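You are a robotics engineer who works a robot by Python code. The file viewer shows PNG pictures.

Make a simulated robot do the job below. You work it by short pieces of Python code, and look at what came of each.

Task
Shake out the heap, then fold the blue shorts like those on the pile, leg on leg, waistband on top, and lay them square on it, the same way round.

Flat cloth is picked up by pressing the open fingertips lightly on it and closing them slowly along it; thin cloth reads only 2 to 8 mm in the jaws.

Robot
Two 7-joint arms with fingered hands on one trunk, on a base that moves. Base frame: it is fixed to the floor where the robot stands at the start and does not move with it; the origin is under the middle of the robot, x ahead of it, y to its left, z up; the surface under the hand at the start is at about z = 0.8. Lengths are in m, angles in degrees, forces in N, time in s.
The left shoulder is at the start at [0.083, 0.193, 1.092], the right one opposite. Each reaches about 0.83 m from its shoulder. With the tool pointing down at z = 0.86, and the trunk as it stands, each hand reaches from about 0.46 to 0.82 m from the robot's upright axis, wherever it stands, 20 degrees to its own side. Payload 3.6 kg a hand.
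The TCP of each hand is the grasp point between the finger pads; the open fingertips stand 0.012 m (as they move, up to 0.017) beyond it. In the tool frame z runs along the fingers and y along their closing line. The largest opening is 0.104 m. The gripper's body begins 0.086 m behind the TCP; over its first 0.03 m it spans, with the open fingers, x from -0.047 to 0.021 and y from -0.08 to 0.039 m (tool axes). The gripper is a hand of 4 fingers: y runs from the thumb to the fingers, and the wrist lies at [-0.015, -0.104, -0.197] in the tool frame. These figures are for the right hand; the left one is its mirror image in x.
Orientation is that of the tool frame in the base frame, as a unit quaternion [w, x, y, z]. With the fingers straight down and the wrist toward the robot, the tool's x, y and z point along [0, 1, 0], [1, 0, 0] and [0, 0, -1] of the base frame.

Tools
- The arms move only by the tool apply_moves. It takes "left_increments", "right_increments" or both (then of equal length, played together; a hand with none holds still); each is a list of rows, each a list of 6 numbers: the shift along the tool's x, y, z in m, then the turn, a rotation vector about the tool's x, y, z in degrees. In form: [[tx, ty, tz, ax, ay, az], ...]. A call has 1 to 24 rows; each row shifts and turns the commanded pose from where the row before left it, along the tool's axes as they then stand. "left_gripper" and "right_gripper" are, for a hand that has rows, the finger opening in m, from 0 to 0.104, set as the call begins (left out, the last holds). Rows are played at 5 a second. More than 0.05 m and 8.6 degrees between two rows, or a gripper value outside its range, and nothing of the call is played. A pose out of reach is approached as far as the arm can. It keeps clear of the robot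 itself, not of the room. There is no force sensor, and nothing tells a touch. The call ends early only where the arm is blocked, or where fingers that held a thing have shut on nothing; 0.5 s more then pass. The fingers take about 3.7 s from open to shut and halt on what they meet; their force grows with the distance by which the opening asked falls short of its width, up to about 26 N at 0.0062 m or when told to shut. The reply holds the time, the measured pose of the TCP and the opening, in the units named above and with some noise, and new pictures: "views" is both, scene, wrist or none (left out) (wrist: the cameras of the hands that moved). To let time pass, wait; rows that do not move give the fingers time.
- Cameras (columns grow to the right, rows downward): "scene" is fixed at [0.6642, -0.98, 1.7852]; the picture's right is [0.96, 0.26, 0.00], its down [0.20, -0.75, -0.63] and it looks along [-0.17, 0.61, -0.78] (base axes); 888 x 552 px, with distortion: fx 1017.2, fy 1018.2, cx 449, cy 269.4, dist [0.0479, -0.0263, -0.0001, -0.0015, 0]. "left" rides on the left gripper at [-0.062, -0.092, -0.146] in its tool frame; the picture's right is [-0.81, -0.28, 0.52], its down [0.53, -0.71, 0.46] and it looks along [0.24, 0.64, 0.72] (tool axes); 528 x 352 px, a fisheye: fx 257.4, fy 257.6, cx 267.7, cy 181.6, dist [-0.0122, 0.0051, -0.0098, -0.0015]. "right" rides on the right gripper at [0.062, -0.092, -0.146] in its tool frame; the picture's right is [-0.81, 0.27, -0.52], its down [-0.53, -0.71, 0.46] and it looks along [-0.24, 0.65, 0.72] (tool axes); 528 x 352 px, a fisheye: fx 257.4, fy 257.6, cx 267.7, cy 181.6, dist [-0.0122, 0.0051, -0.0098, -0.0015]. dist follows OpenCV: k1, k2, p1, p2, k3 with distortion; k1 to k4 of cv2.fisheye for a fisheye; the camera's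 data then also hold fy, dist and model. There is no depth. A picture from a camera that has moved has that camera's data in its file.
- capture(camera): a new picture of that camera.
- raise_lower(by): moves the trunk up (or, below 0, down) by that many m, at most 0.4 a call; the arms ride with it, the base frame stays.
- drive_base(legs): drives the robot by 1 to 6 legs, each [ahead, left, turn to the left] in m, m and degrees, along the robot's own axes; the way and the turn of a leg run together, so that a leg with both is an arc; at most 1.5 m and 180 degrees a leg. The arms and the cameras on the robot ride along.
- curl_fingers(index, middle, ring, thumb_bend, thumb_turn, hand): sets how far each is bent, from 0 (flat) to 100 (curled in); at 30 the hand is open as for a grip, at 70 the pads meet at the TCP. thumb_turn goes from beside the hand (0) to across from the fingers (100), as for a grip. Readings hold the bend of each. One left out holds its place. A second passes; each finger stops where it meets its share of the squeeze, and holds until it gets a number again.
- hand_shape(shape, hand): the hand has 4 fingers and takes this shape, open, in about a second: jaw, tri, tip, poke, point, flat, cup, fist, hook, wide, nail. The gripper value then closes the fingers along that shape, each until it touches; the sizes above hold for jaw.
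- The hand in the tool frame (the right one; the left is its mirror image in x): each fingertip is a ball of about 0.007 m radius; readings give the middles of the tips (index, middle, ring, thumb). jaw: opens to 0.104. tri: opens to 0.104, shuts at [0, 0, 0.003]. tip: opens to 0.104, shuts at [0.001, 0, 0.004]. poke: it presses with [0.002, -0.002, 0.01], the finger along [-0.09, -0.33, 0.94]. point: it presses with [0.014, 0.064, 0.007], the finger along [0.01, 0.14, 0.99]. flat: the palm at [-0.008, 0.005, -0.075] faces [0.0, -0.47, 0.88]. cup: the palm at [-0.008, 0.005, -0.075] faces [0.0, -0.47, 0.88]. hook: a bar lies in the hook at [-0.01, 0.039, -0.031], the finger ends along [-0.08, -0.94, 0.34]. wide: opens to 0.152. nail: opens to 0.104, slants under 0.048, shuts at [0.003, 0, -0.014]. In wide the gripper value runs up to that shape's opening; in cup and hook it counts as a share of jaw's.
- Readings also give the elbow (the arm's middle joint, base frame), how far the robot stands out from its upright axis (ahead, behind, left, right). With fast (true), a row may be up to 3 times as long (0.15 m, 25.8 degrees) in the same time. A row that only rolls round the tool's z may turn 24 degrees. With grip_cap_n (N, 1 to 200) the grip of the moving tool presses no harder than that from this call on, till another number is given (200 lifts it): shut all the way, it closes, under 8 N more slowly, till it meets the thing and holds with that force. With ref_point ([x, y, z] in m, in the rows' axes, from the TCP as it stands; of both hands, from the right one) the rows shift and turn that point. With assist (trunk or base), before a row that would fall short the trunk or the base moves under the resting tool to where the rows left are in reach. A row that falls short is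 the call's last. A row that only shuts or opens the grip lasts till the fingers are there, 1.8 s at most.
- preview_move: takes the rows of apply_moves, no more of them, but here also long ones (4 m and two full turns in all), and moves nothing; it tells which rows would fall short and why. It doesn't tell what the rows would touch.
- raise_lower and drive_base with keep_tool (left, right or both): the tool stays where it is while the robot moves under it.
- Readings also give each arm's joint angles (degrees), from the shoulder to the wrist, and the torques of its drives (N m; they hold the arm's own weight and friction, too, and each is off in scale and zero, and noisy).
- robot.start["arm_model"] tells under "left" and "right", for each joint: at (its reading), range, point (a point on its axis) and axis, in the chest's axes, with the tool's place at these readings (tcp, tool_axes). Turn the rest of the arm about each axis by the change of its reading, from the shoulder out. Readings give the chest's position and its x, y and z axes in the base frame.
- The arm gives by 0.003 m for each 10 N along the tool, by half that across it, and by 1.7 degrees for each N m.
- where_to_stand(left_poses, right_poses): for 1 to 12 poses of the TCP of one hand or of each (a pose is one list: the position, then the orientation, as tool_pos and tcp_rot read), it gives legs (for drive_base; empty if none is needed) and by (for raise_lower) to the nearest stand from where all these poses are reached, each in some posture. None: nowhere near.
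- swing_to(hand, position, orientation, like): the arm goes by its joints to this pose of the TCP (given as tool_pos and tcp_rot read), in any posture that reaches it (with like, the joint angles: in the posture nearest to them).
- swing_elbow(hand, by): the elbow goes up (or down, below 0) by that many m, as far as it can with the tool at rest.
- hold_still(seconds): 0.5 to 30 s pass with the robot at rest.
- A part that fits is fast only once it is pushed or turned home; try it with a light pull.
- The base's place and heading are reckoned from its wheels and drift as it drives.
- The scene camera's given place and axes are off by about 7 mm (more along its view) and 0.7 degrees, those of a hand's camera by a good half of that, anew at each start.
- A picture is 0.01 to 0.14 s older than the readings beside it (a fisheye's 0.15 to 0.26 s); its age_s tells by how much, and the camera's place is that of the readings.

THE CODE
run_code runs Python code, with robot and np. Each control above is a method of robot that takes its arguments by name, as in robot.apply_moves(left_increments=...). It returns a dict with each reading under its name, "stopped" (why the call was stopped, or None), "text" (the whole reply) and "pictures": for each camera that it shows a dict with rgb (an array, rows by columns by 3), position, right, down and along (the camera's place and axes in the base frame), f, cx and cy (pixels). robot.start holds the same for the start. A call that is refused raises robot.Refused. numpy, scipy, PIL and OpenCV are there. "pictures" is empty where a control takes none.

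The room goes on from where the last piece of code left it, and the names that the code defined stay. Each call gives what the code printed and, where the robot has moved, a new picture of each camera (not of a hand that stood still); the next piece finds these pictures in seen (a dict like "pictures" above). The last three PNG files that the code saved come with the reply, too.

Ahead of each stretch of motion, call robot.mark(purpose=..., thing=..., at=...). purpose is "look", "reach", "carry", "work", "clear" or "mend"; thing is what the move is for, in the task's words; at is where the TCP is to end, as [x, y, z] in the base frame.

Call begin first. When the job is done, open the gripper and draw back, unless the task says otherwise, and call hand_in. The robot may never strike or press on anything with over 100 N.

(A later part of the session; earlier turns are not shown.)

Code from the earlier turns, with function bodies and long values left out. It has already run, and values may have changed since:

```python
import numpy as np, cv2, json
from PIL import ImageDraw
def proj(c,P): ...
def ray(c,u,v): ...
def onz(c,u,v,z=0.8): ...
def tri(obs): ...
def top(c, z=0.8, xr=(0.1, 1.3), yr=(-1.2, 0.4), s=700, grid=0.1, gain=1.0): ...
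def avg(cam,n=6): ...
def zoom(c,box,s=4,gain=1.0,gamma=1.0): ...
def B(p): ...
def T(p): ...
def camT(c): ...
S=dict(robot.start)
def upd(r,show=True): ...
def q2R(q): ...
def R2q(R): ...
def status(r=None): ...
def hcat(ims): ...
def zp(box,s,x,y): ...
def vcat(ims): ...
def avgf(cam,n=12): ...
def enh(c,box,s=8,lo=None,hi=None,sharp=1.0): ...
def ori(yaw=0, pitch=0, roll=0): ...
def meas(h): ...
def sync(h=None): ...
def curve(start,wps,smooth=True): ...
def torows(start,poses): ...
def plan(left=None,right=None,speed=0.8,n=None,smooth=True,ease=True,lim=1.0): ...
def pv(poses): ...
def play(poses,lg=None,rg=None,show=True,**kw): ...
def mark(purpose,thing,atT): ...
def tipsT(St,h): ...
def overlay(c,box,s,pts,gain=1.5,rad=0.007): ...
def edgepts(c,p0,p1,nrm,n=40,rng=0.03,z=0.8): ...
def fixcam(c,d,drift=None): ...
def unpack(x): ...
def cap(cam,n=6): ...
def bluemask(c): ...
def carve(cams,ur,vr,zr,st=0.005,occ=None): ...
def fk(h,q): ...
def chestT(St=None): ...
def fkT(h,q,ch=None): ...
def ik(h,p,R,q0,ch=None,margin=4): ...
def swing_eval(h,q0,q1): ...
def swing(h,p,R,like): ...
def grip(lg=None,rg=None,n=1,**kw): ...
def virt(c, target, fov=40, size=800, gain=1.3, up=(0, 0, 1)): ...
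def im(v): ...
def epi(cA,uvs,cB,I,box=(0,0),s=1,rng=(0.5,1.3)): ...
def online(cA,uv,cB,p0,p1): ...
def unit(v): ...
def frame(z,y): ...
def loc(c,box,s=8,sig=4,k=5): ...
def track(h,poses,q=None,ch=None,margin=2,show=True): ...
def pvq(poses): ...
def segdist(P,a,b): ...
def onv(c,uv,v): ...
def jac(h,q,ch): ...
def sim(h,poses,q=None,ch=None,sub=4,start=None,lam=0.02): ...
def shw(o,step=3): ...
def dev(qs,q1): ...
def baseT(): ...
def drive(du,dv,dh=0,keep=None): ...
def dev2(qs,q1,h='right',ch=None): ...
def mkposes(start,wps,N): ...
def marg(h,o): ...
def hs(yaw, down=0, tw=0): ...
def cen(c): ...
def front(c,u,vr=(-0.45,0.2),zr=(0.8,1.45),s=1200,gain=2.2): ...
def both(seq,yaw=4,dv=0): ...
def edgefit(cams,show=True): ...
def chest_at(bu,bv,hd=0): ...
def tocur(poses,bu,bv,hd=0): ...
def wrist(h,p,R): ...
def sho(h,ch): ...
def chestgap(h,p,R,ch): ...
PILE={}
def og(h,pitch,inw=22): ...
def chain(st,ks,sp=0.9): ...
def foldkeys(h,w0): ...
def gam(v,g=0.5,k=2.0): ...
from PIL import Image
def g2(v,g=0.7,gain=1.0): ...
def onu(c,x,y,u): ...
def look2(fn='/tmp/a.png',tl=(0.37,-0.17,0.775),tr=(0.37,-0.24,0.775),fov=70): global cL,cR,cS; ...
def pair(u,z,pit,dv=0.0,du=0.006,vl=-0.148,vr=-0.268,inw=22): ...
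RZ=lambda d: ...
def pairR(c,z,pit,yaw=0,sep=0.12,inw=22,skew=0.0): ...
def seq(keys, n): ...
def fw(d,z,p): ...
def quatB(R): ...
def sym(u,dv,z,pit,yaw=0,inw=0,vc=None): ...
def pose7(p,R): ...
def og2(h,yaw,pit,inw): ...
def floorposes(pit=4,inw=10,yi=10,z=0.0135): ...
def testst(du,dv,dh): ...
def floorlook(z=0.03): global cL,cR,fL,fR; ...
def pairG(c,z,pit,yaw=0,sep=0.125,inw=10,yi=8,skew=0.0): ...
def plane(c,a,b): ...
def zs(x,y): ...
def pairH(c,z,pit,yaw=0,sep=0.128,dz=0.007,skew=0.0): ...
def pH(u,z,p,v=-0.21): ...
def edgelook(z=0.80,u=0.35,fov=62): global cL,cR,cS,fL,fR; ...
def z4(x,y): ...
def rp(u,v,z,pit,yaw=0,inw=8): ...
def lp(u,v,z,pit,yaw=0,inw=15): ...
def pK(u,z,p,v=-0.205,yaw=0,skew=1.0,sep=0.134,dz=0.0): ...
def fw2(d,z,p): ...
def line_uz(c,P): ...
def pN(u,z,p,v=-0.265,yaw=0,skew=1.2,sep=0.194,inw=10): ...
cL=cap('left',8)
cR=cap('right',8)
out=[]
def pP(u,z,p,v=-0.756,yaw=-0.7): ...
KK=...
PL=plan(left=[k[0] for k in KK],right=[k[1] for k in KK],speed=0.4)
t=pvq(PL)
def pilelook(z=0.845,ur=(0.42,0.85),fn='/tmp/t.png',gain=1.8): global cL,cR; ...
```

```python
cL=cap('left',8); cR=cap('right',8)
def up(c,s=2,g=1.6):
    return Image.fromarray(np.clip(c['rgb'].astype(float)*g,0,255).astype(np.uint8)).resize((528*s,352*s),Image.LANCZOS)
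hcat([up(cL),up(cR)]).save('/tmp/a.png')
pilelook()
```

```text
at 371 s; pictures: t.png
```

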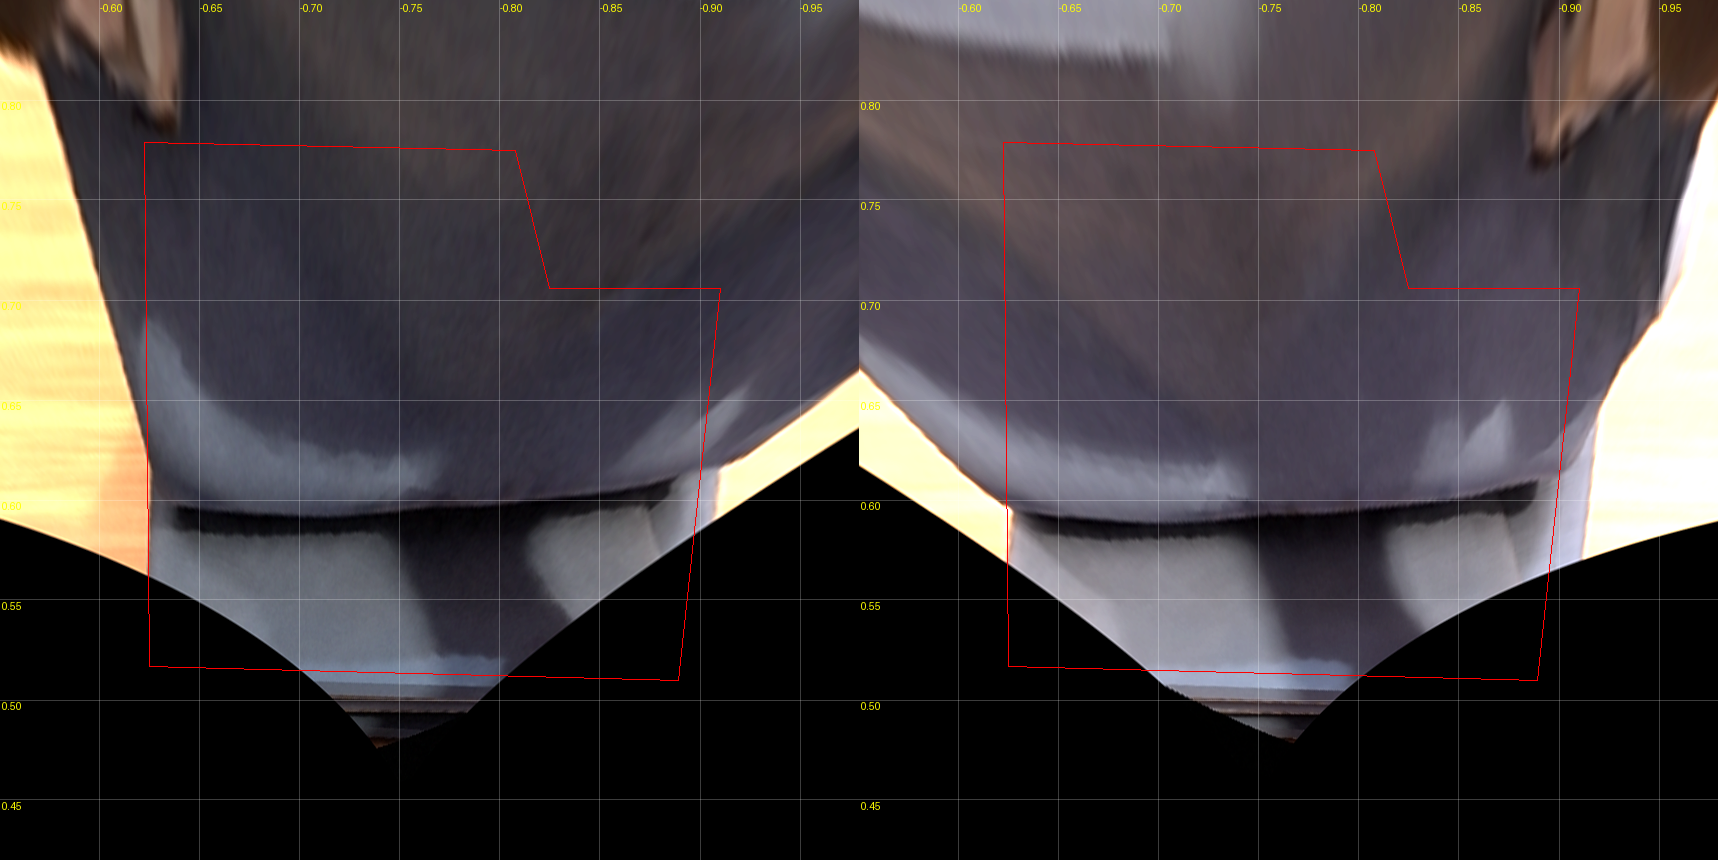

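View /tmp/a.png

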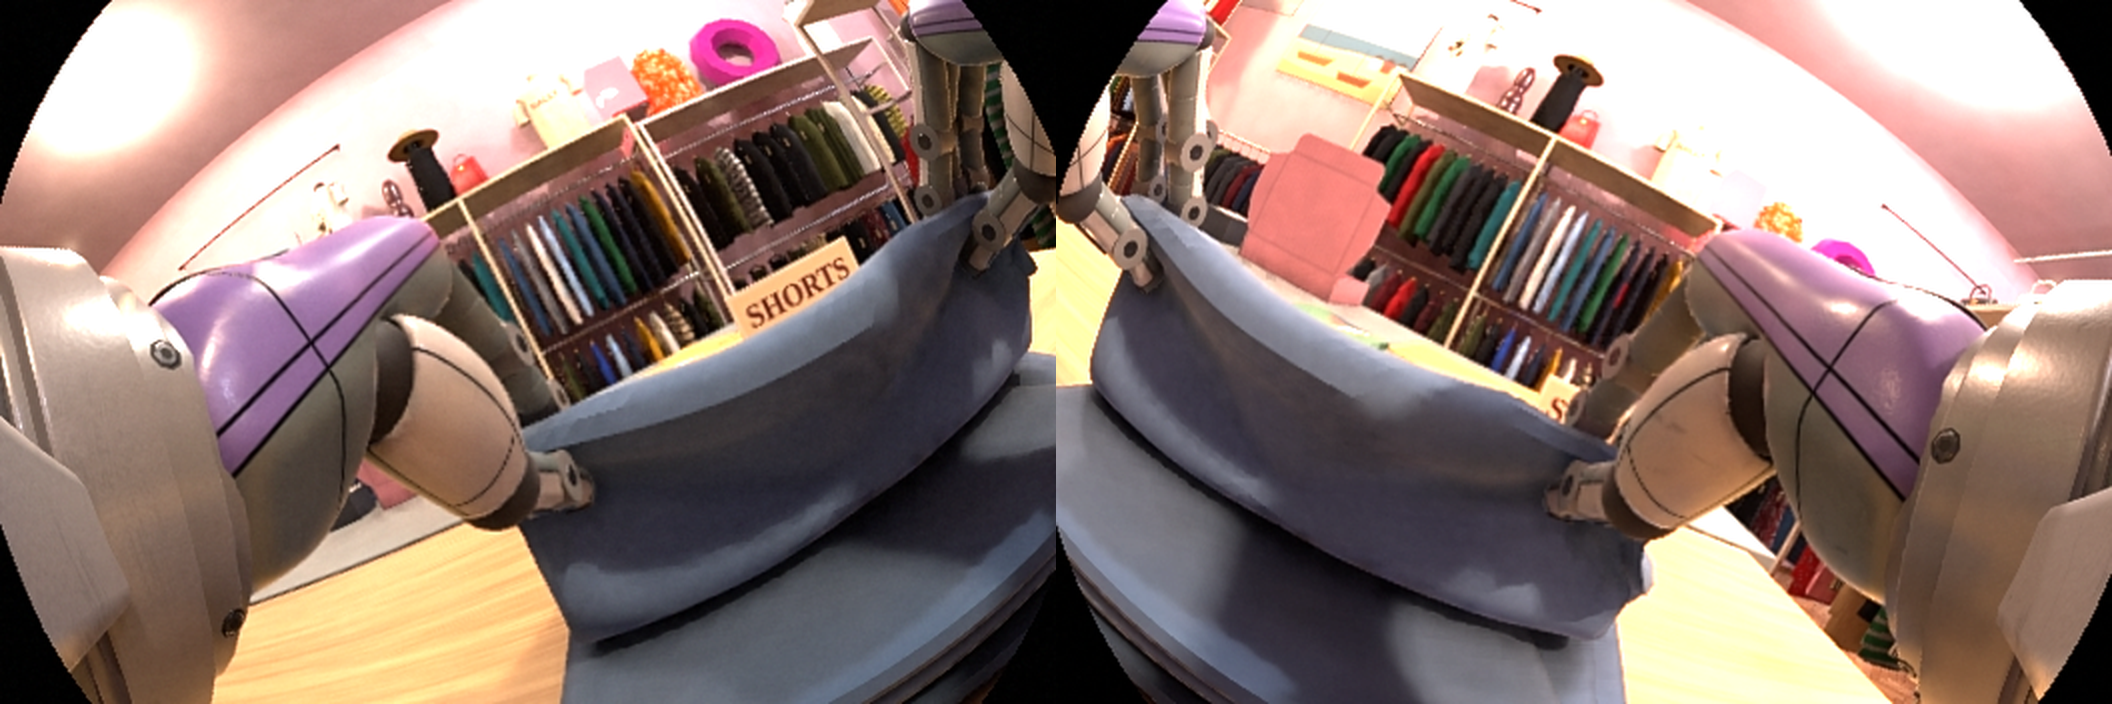

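```python
def side(c,v,ur=(0.48,0.75),zr=(0.80,0.99),s=3000,gain=2.0):
    W=int((ur[1]-ur[0])*s);H=int((zr[1]-zr[0])*s)
    a,b=np.meshgrid(np.arange(W),np.arange(H))
    P=np.stack([ur[0]+a/s,np.full(a.shape,v),zr[1]-b/s],-1)
    q=proj(c,P).astype(np.float32)
    im=cv2.remap(np.ascontiguousarray(c['rgb']),q[...,0],q[...,1],cv2.INTER_CUBIC)
    I=Image.fromarray(np.clip(im.astype(float)*gain,0,255).astype(np.uint8));D=ImageDraw.Draw(I,'RGBA')
    for u in np.arange(np.ceil(ur[0]/0.02)*0.02,ur[1],0.02):
        D.line([((u-ur[0])*s,0),((u-ur[0])*s,H)],fill=(255,0,0,70));D.text(((u-ur[0])*s,2),f'{u:.2f}',fill=(255,0,0))
    for z in np.arange(np.ceil(zr[0]/0.02)*0.02,zr[1],0.02):
        D.line([(0,(zr[1]-z)*s),(W,(zr[1]-z)*s)],fill=(255,0,0,70));D.text((2,(zr[1]-z)*s),f'{z:.2f}',fill=(255,0,0))
    return I
A=hcat([side(cR,-0.626),side(cL,-0.626)]);Bm=hcat([side(cL,-0.905),side(cR,-0.905)])
W=Image.new('RGB',(A.width,A.height*2));W.paste(A,(0,0));W.paste(Bm,(0,A.height));W.save('/tmp/s.png')
print(cL['position'],cR['position'])
print(tipsT(S,'left'),tipsT(S,'right'))
```

```text
[ 0.4088 -0.6893  0.9616] [ 0.4092 -0.816   0.9632]
[[ 0.5884 -0.6672  0.9309]
 [ 0.5925 -0.6534  0.929 ]
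 [ 0.588  -0.6325  0.9278]
 [ 0.5766 -0.6618  0.9168]] [[ 0.5914 -0.8459  0.9313]
 [ 0.5912 -0.8658  0.9288]
 [ 0.5901 -0.8824  0.9271]
 [ 0.5778 -0.8515  0.9163]]
at 371 s; pictures: s.png
```

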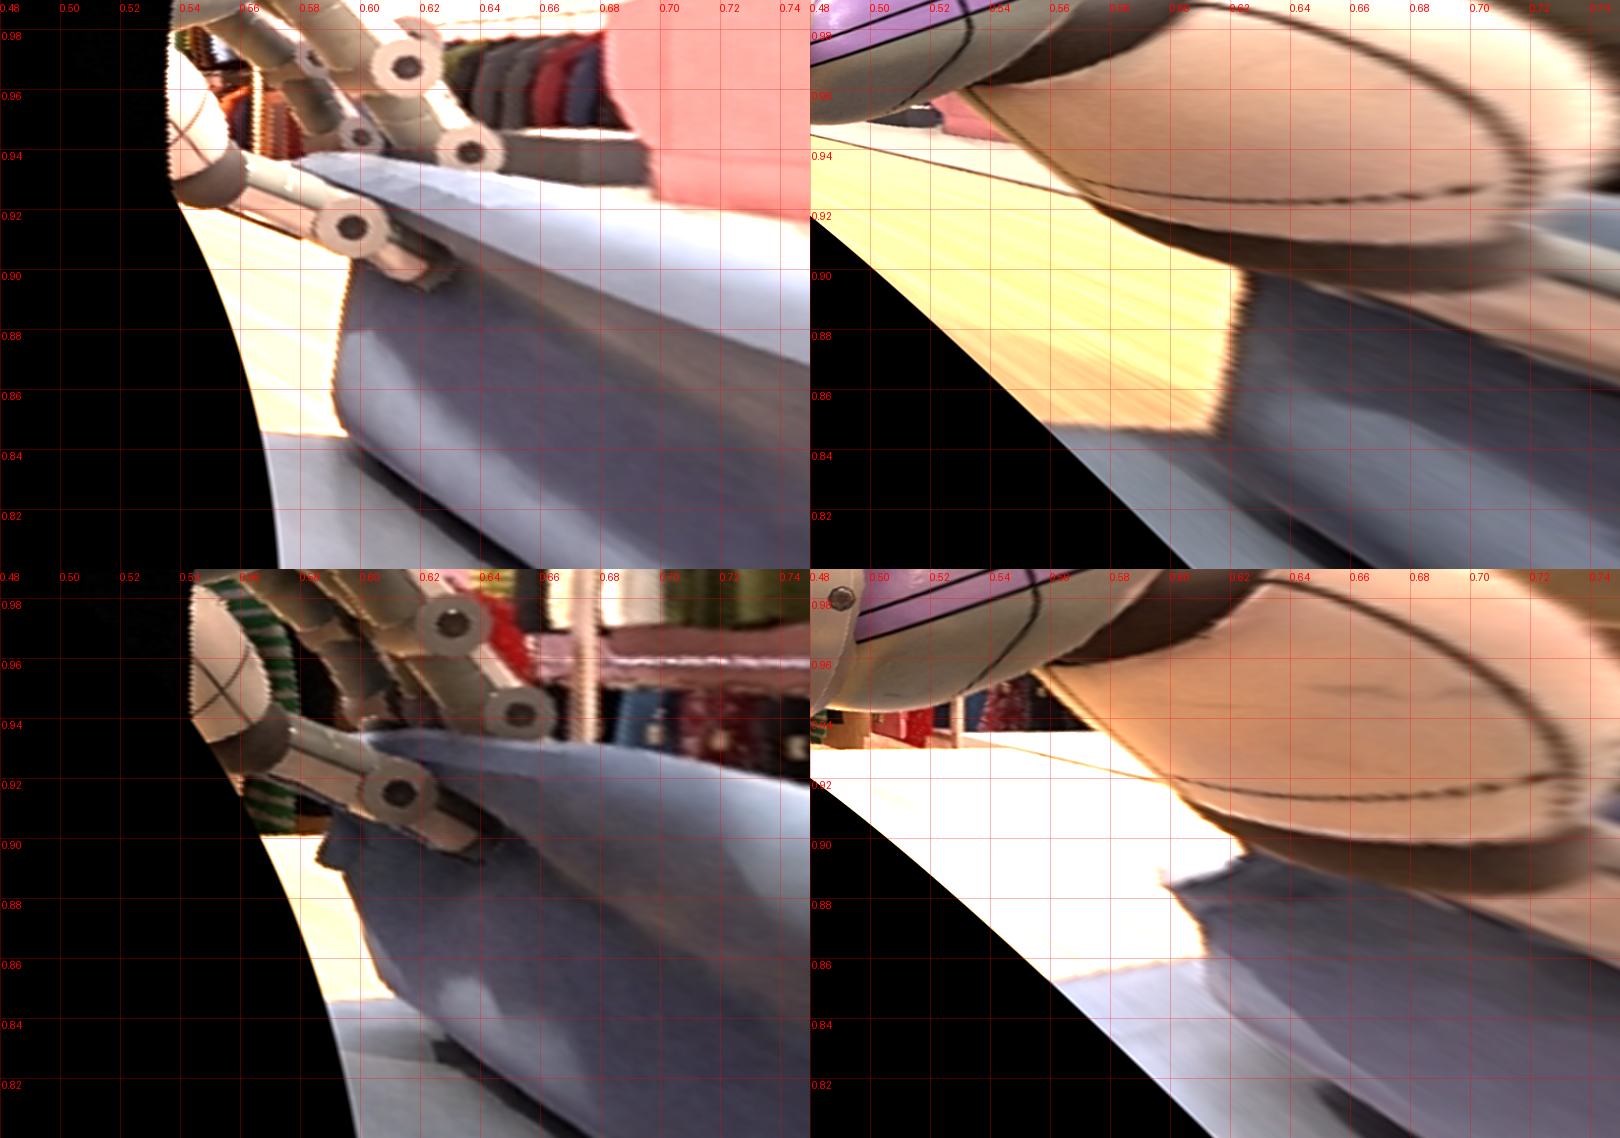

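```python
for k,v in list(globals().items()):
    if isinstance(v,dict) and set(v.keys())=={'left','right'} and isinstance(v['left'],list):
        try:
            L=v['left'];R=v['right']
            if abs(L[-1][0][1]+0.66)<0.05:
                print(k,len(L))
                for a,b in zip(L,R):
                    print('   ',np.round(a[0],3),np.round(b[0],3),round(np.degrees(np.arcsin(a[1][2,1])),0))
        except Exception as e: pass
import os,glob
for f in sorted(glob.glob('/tmp/*.png'),key=os.path.getmtime)[-12:]: print(f,os.path.getmtime(f))
```

```text
PL 19
    [ 0.652 -0.686  1.14 ] [ 0.656 -0.881  1.14 ] 42.0
    [ 0.672 -0.674  1.14 ] [ 0.676 -0.868  1.139] 43.0
    [ 0.69  -0.665  1.139] [ 0.693 -0.859  1.138] 44.0
    [ 0.705 -0.66   1.137] [ 0.708 -0.854  1.136] 44.0
    [ 0.718 -0.659  1.133] [ 0.72  -0.853  1.132] 45.0
    [ 0.729 -0.659  1.115] [ 0.731 -0.853  1.113] 45.0
    [ 0.73  -0.659  1.096] [ 0.731 -0.853  1.094] 45.0
    [ 0.723 -0.659  1.077] [ 0.723 -0.853  1.076] 45.0
    [ 0.712 -0.659  1.062] [ 0.712 -0.853  1.061] 45.0
    [ 0.698 -0.659  1.048] [ 0.698 -0.853  1.047] 44.0
    [ 0.684 -0.659  1.035] [ 0.684 -0.853  1.034] 44.0
    [ 0.671 -0.659  1.021] [ 0.671 -0.853  1.02 ] 44.0
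    [ 0.657 -0.659  1.007] [ 0.657 -0.853  1.007] 44.0
    [ 0.643 -0.659  0.994] [ 0.644 -0.853  0.993] 45.0
    [ 0.629 -0.659  0.98 ] [ 0.63  -0.853  0.98 ] 46.0
    [ 0.616 -0.659  0.966] [ 0.617 -0.853  0.966] 47.0
    [ 0.603 -0.659  0.952] [ 0.604 -0.853  0.952] 48.0
    [ 0.591 -0.659  0.937] [ 0.592 -0.853  0.937] 49.0
    [ 0.584 -0.659  0.93 ] [ 0.586 -0.853  0.93 ] 49.0
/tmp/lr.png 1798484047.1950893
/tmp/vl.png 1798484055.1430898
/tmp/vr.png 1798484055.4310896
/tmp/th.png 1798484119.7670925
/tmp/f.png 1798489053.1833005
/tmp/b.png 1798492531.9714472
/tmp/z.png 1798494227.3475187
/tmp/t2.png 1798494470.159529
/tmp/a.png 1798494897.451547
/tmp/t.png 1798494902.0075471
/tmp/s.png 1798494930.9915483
at 371 s; pictures: none, as the robot has not moved
```

View /tmp/z.png

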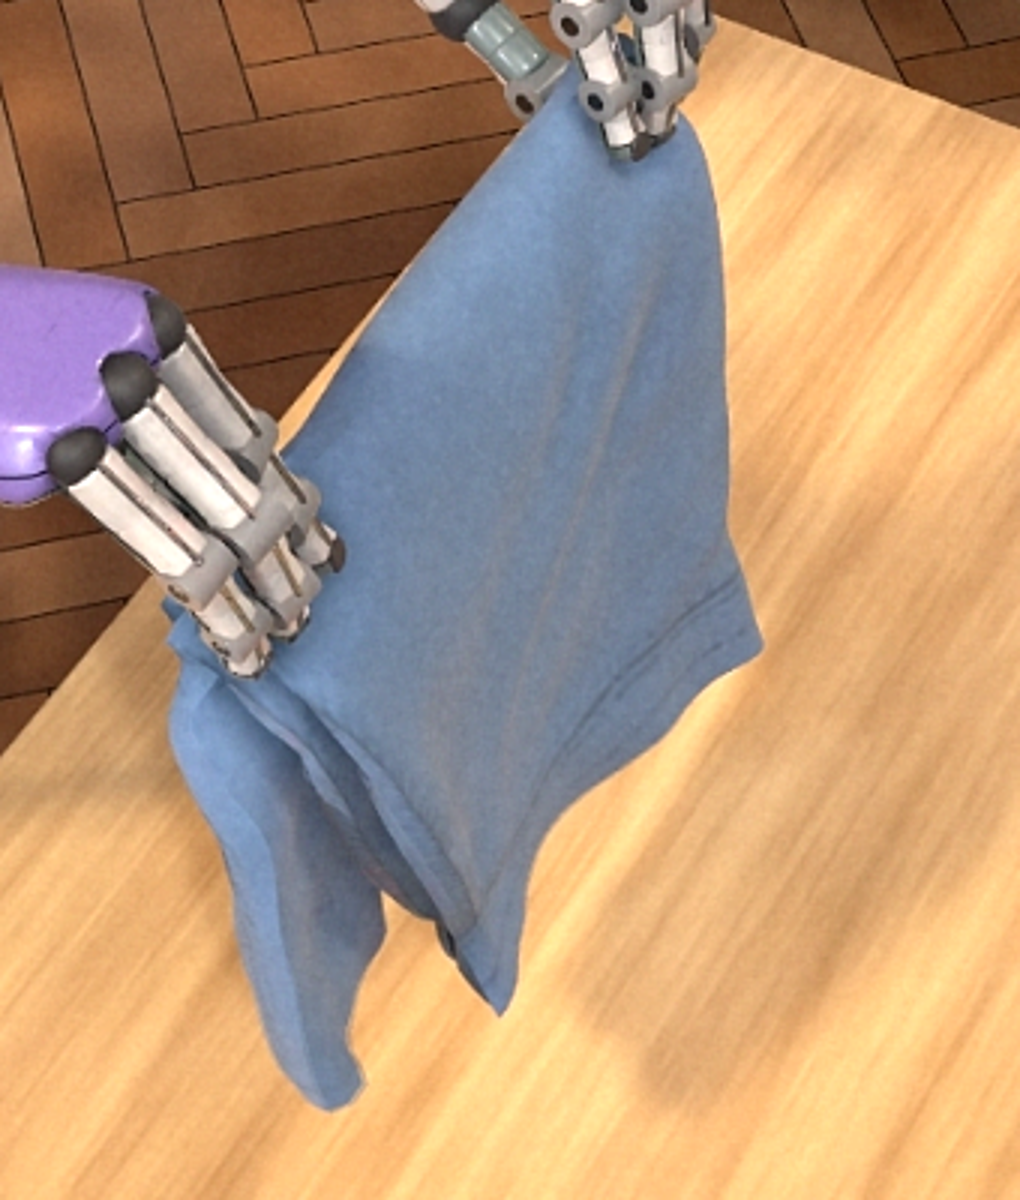

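View /tmp/t2.png

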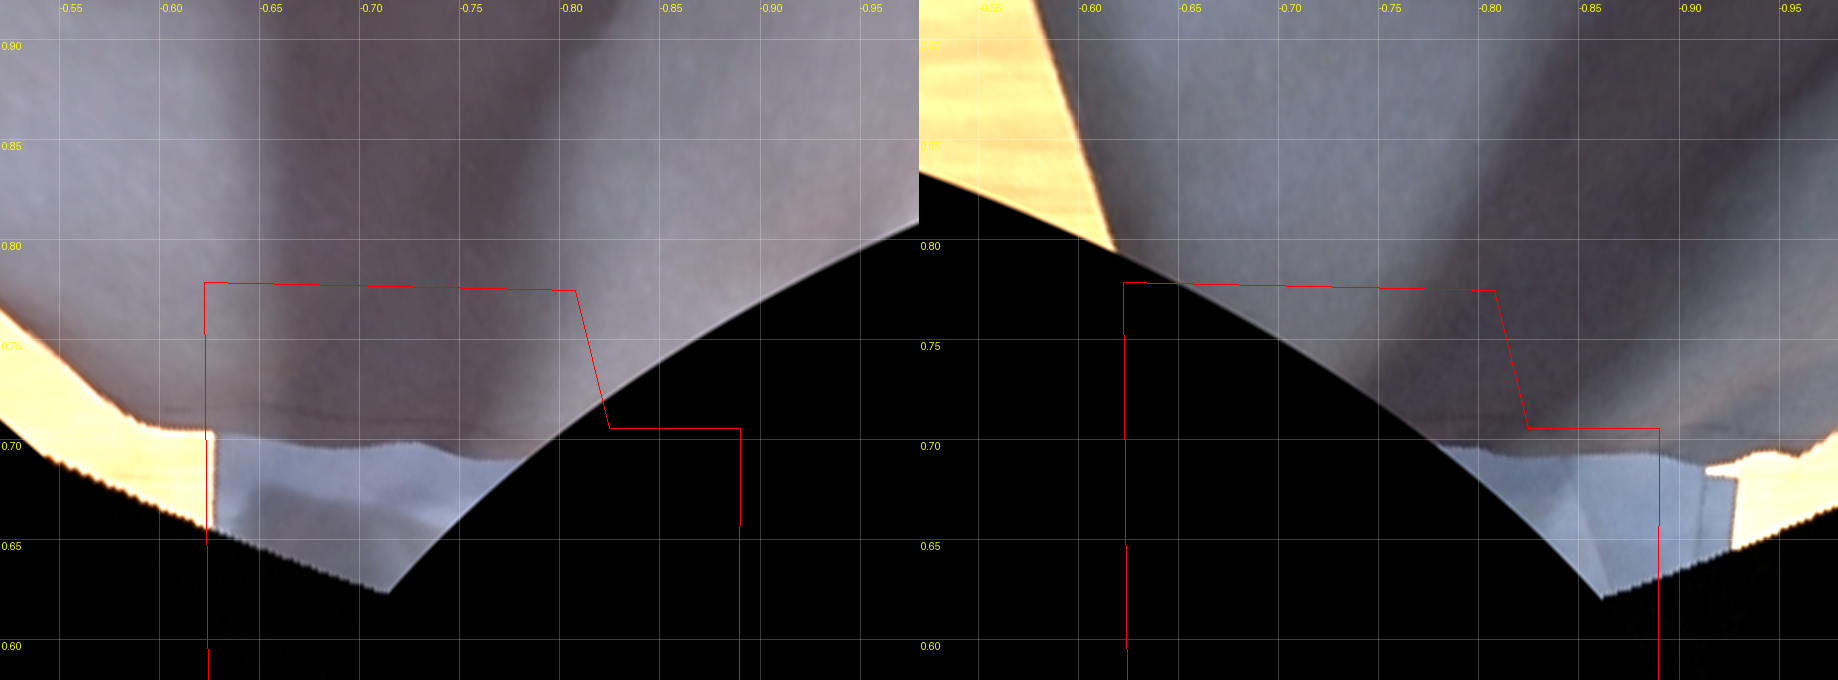

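```python
ks=[pP(0.635,0.98,49),pP(0.685,1.025,48),pP(0.718,1.042,48)]
P=plan(left=[k[0] for k in ks],right=[k[1] for k in ks],speed=0.5)
print(len(P['left']),pvq(P))
for h in P: print(h,[tuple(np.round(p[0],3)) for p in P[h]])
print(S.keys())
```

```text
9 every row is in reach
left [(np.float64(0.592), np.float64(-0.659), np.float64(0.938)), (np.float64(0.607), np.float64(-0.659), np.float64(0.954)), (np.float64(0.623), np.float64(-0.659), np.float64(0.969)), (np.float64(0.639), np.float64(-0.659), np.float64(0.984)), (np.float64(0.654), np.float64(-0.659), np.float64(1.0)), (np.float64(0.671), np.float64(-0.659), np.float64(1.015)), (np.float64(0.688), np.float64(-0.659), np.float64(1.027)), (np.float64(0.707), np.float64(-0.659), np.float64(1.038)), (np.float64(0.717), np.float64(-0.659), np.float64(1.042))]
right [(np.float64(0.593), np.float64(-0.853), np.float64(0.938)), (np.float64(0.608), np.float64(-0.853), np.float64(0.954)), (np.float64(0.624), np.float64(-0.853), np.float64(0.969)), (np.float64(0.64), np.float64(-0.853), np.float64(0.984)), (np.float64(0.655), np.float64(-0.853), np.float64(1.0)), (np.float64(0.672), np.float64(-0.853), np.float64(1.015)), (np.float64(0.689), np.float64(-0.853), np.float64(1.027)), (np.float64(0.708), np.float64(-0.853), np.float64(1.038)), (np.float64(0.719), np.float64(-0.853), np.float64(1.042))]
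dict_keys(['stopped', 'text', 'time', 'left_tool_pos', 'left_tcp_rot', 'left_gripper_width', 'left_shape', 'left_bend', 'left_fingertips', 'left_joint angles', 'left_joint torques', 'left_elbow', 'right_tool_pos', 'right_tcp_rot', 'right_gripper_width', 'right_shape', 'right_bend', 'right_fingertips', 'right_joint angles', 'right_joint torques', 'right_elbow', 'trunk travel left (down, up)', 'robot x, y, heading', 'stands out', 'chest position', 'chest axes', 'pictures', 'arm_model', "left joints allow a turn about the tool's z of", "right joints allow a turn about the tool's z of", 'stopped in row 5 (right hand)'])
at 371 s; pictures: scene
```

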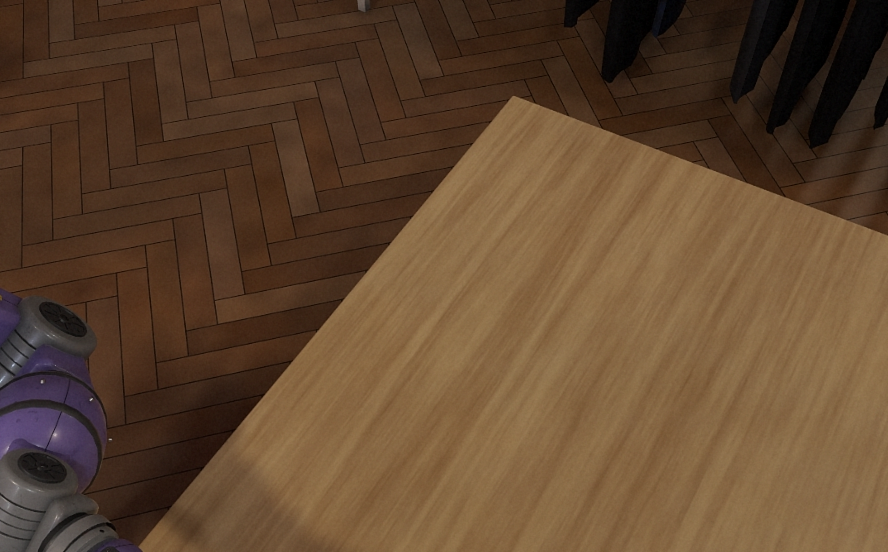

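```python
ks=[pP(0.635,0.98,47),pP(0.685,1.025,45),pP(0.718,1.042,43)]
P=plan(left=[k[0] for k in ks],right=[k[1] for k in ks],speed=0.5)
r=pvq(P);print(r)
if 'every row' in r:
    mark('mend','blue shorts',(0.718,-0.756,1.042))
    play(P)
    pilelook(ur=(0.55,0.9))
    hcat([up(cL),up(cR)]).save('/tmp/a.png')
    print(cL['position'],cR['position'])
```

```text
every row is in reach
t 372.9 stopped None base [-0.2743, -0.7016, -14.8] chest [-0.2093, -0.716, 1.1026] trunk [-0.323, 0.214]
  left T pos [ 0.716 -0.66   1.042] y [ 0.73 -0.01  0.68] z [ 0.67 -0.18 -0.72] w 0.0 q [96.9, 15.6, -36.0, 74.9, 13.0, -47.4, 36.2]
  right T pos [ 0.718 -0.853  1.042] y [ 0.73 -0.01  0.68] z [ 0.68  0.16 -0.72] w 0.0 q [100.8, 23.4, -45.9, 76.2, 14.8, -45.9, 46.5]
  err left [-1.2 -1.4 -0. ] mm 0.3 deg
  err right [-0.5 -0.4  0.1] mm 0.2 deg
[ 0.5462 -0.6896  1.0912] [ 0.546  -0.8161  1.0915]
at 374 s; pictures: scene, right, left, t.png
```

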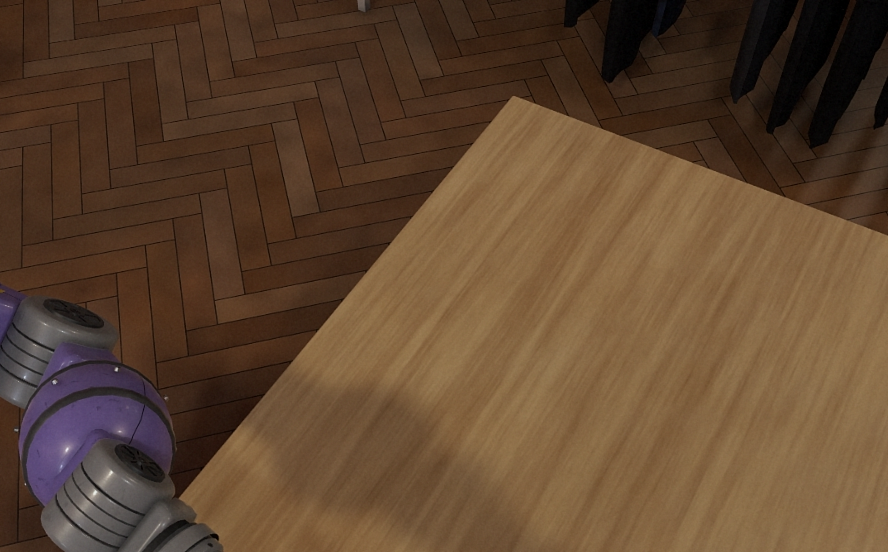

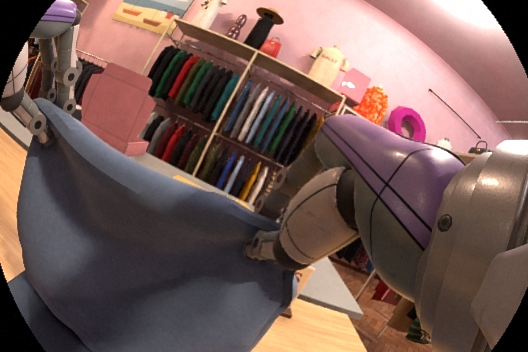

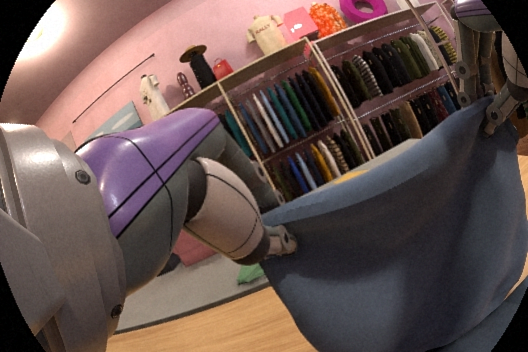

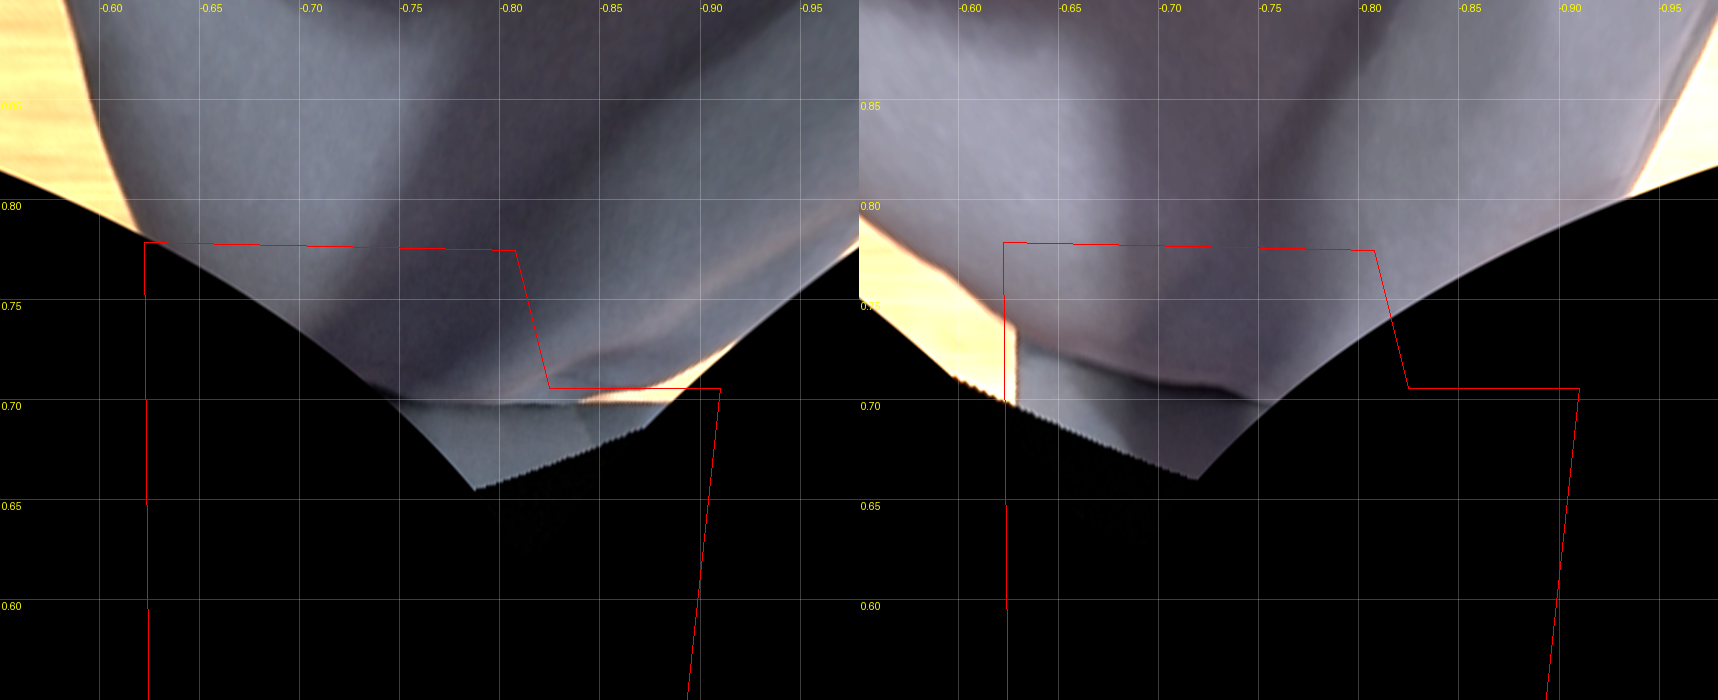

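```python
kw=dict(ur=(0.62,0.86),zr=(0.80,1.08),s=2200)
hcat([side(cR,-0.63,**kw),side(cL,-0.63,**kw),side(cL,-0.90,**kw),side(cR,-0.90,**kw)]).save('/tmp/s.png')
hcat([up(cL,2,2.0),up(cR,2,2.0)]).save('/tmp/a2.png')
```

```text
at 374 s; pictures: none, as the robot has not moved
```

View /tmp/s.png

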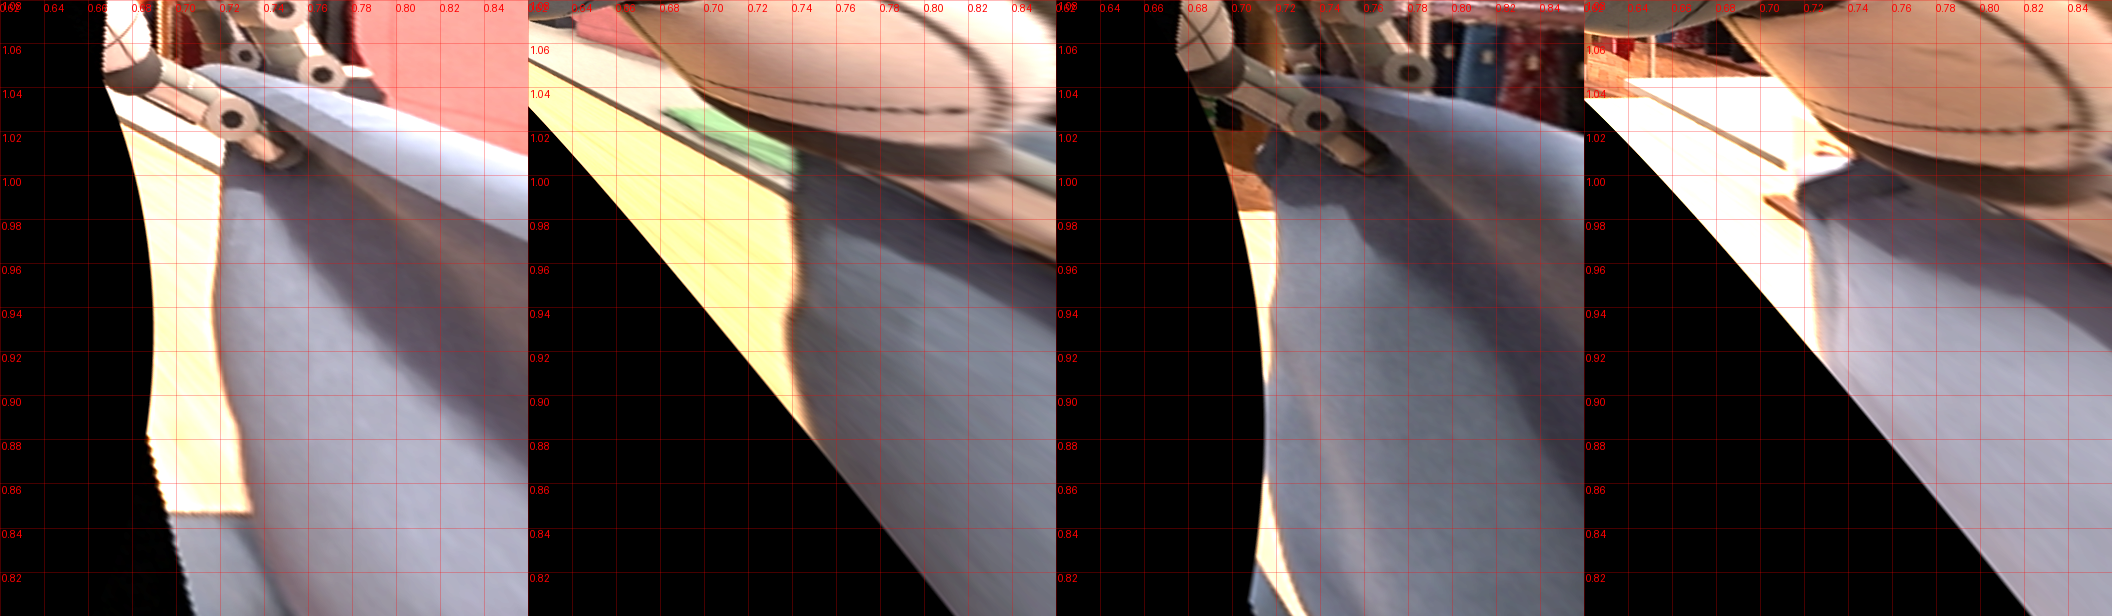

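View /tmp/a2.png

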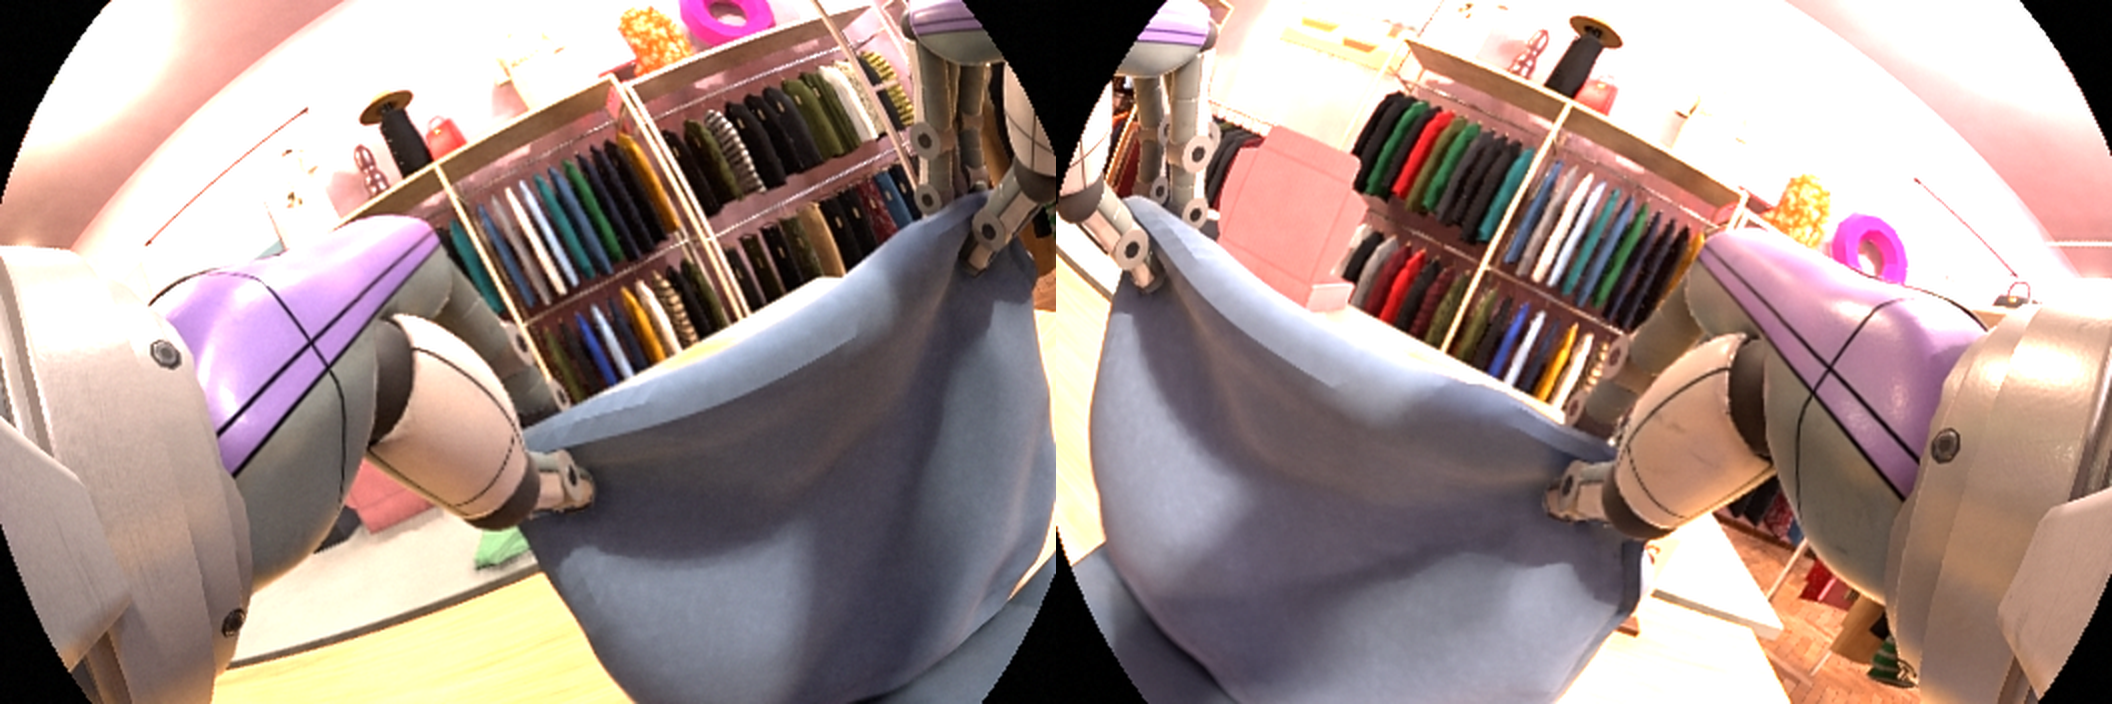

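```python
ks=[pP(0.697,1.022,44),pP(0.645,0.973,46),pP(0.597,0.93,49)]
P=plan(left=[k[0] for k in ks],right=[k[1] for k in ks],speed=0.42)
r=pvq(P);print(len(P['left']),r)
if 'every row' in r:
    mark('carry','blue shorts',(0.534,-0.756,0.868))
    play(P)
    pilelook(ur=(0.45,0.8))
    A=hcat([side(cR,-0.632),side(cL,-0.632)]);Bm=hcat([side(cL,-0.905),side(cR,-0.905)])
    W=Image.new('RGB',(A.width,A.height*2));W.paste(A,(0,0));W.paste(Bm,(0,A.height));W.save('/tmp/s2.png')
    print(cL['position'],cR['position'])
```

```text
9 every row is in reach
t 376.6 stopped None base [-0.2742, -0.7016, -14.8] chest [-0.2094, -0.7159, 1.1026] trunk [-0.323, 0.214]
  left T pos [ 0.596 -0.66   0.93 ] y [ 0.66 -0.01  0.75] z [ 0.74 -0.18 -0.65] w 0.0 q [65.1, 22.8, -32.6, 107.4, -10.0, -46.1, 48.8]
  right T pos [ 0.597 -0.853  0.93 ] y [ 0.66 -0.01  0.75] z [ 0.74  0.16 -0.65] w 0.0 q [71.1, 33.7, -42.6, 108.4, -12.4, -48.4, 64.4]
  err left [-0.6 -1.   0.3] mm 0.2 deg
  err right [-0.5 -0.   0.4] mm 0.2 deg
[ 0.4214 -0.6899  0.962 ] [ 0.4211 -0.816   0.9627]
at 377 s; pictures: scene, right, left, t.png, s2.png
```

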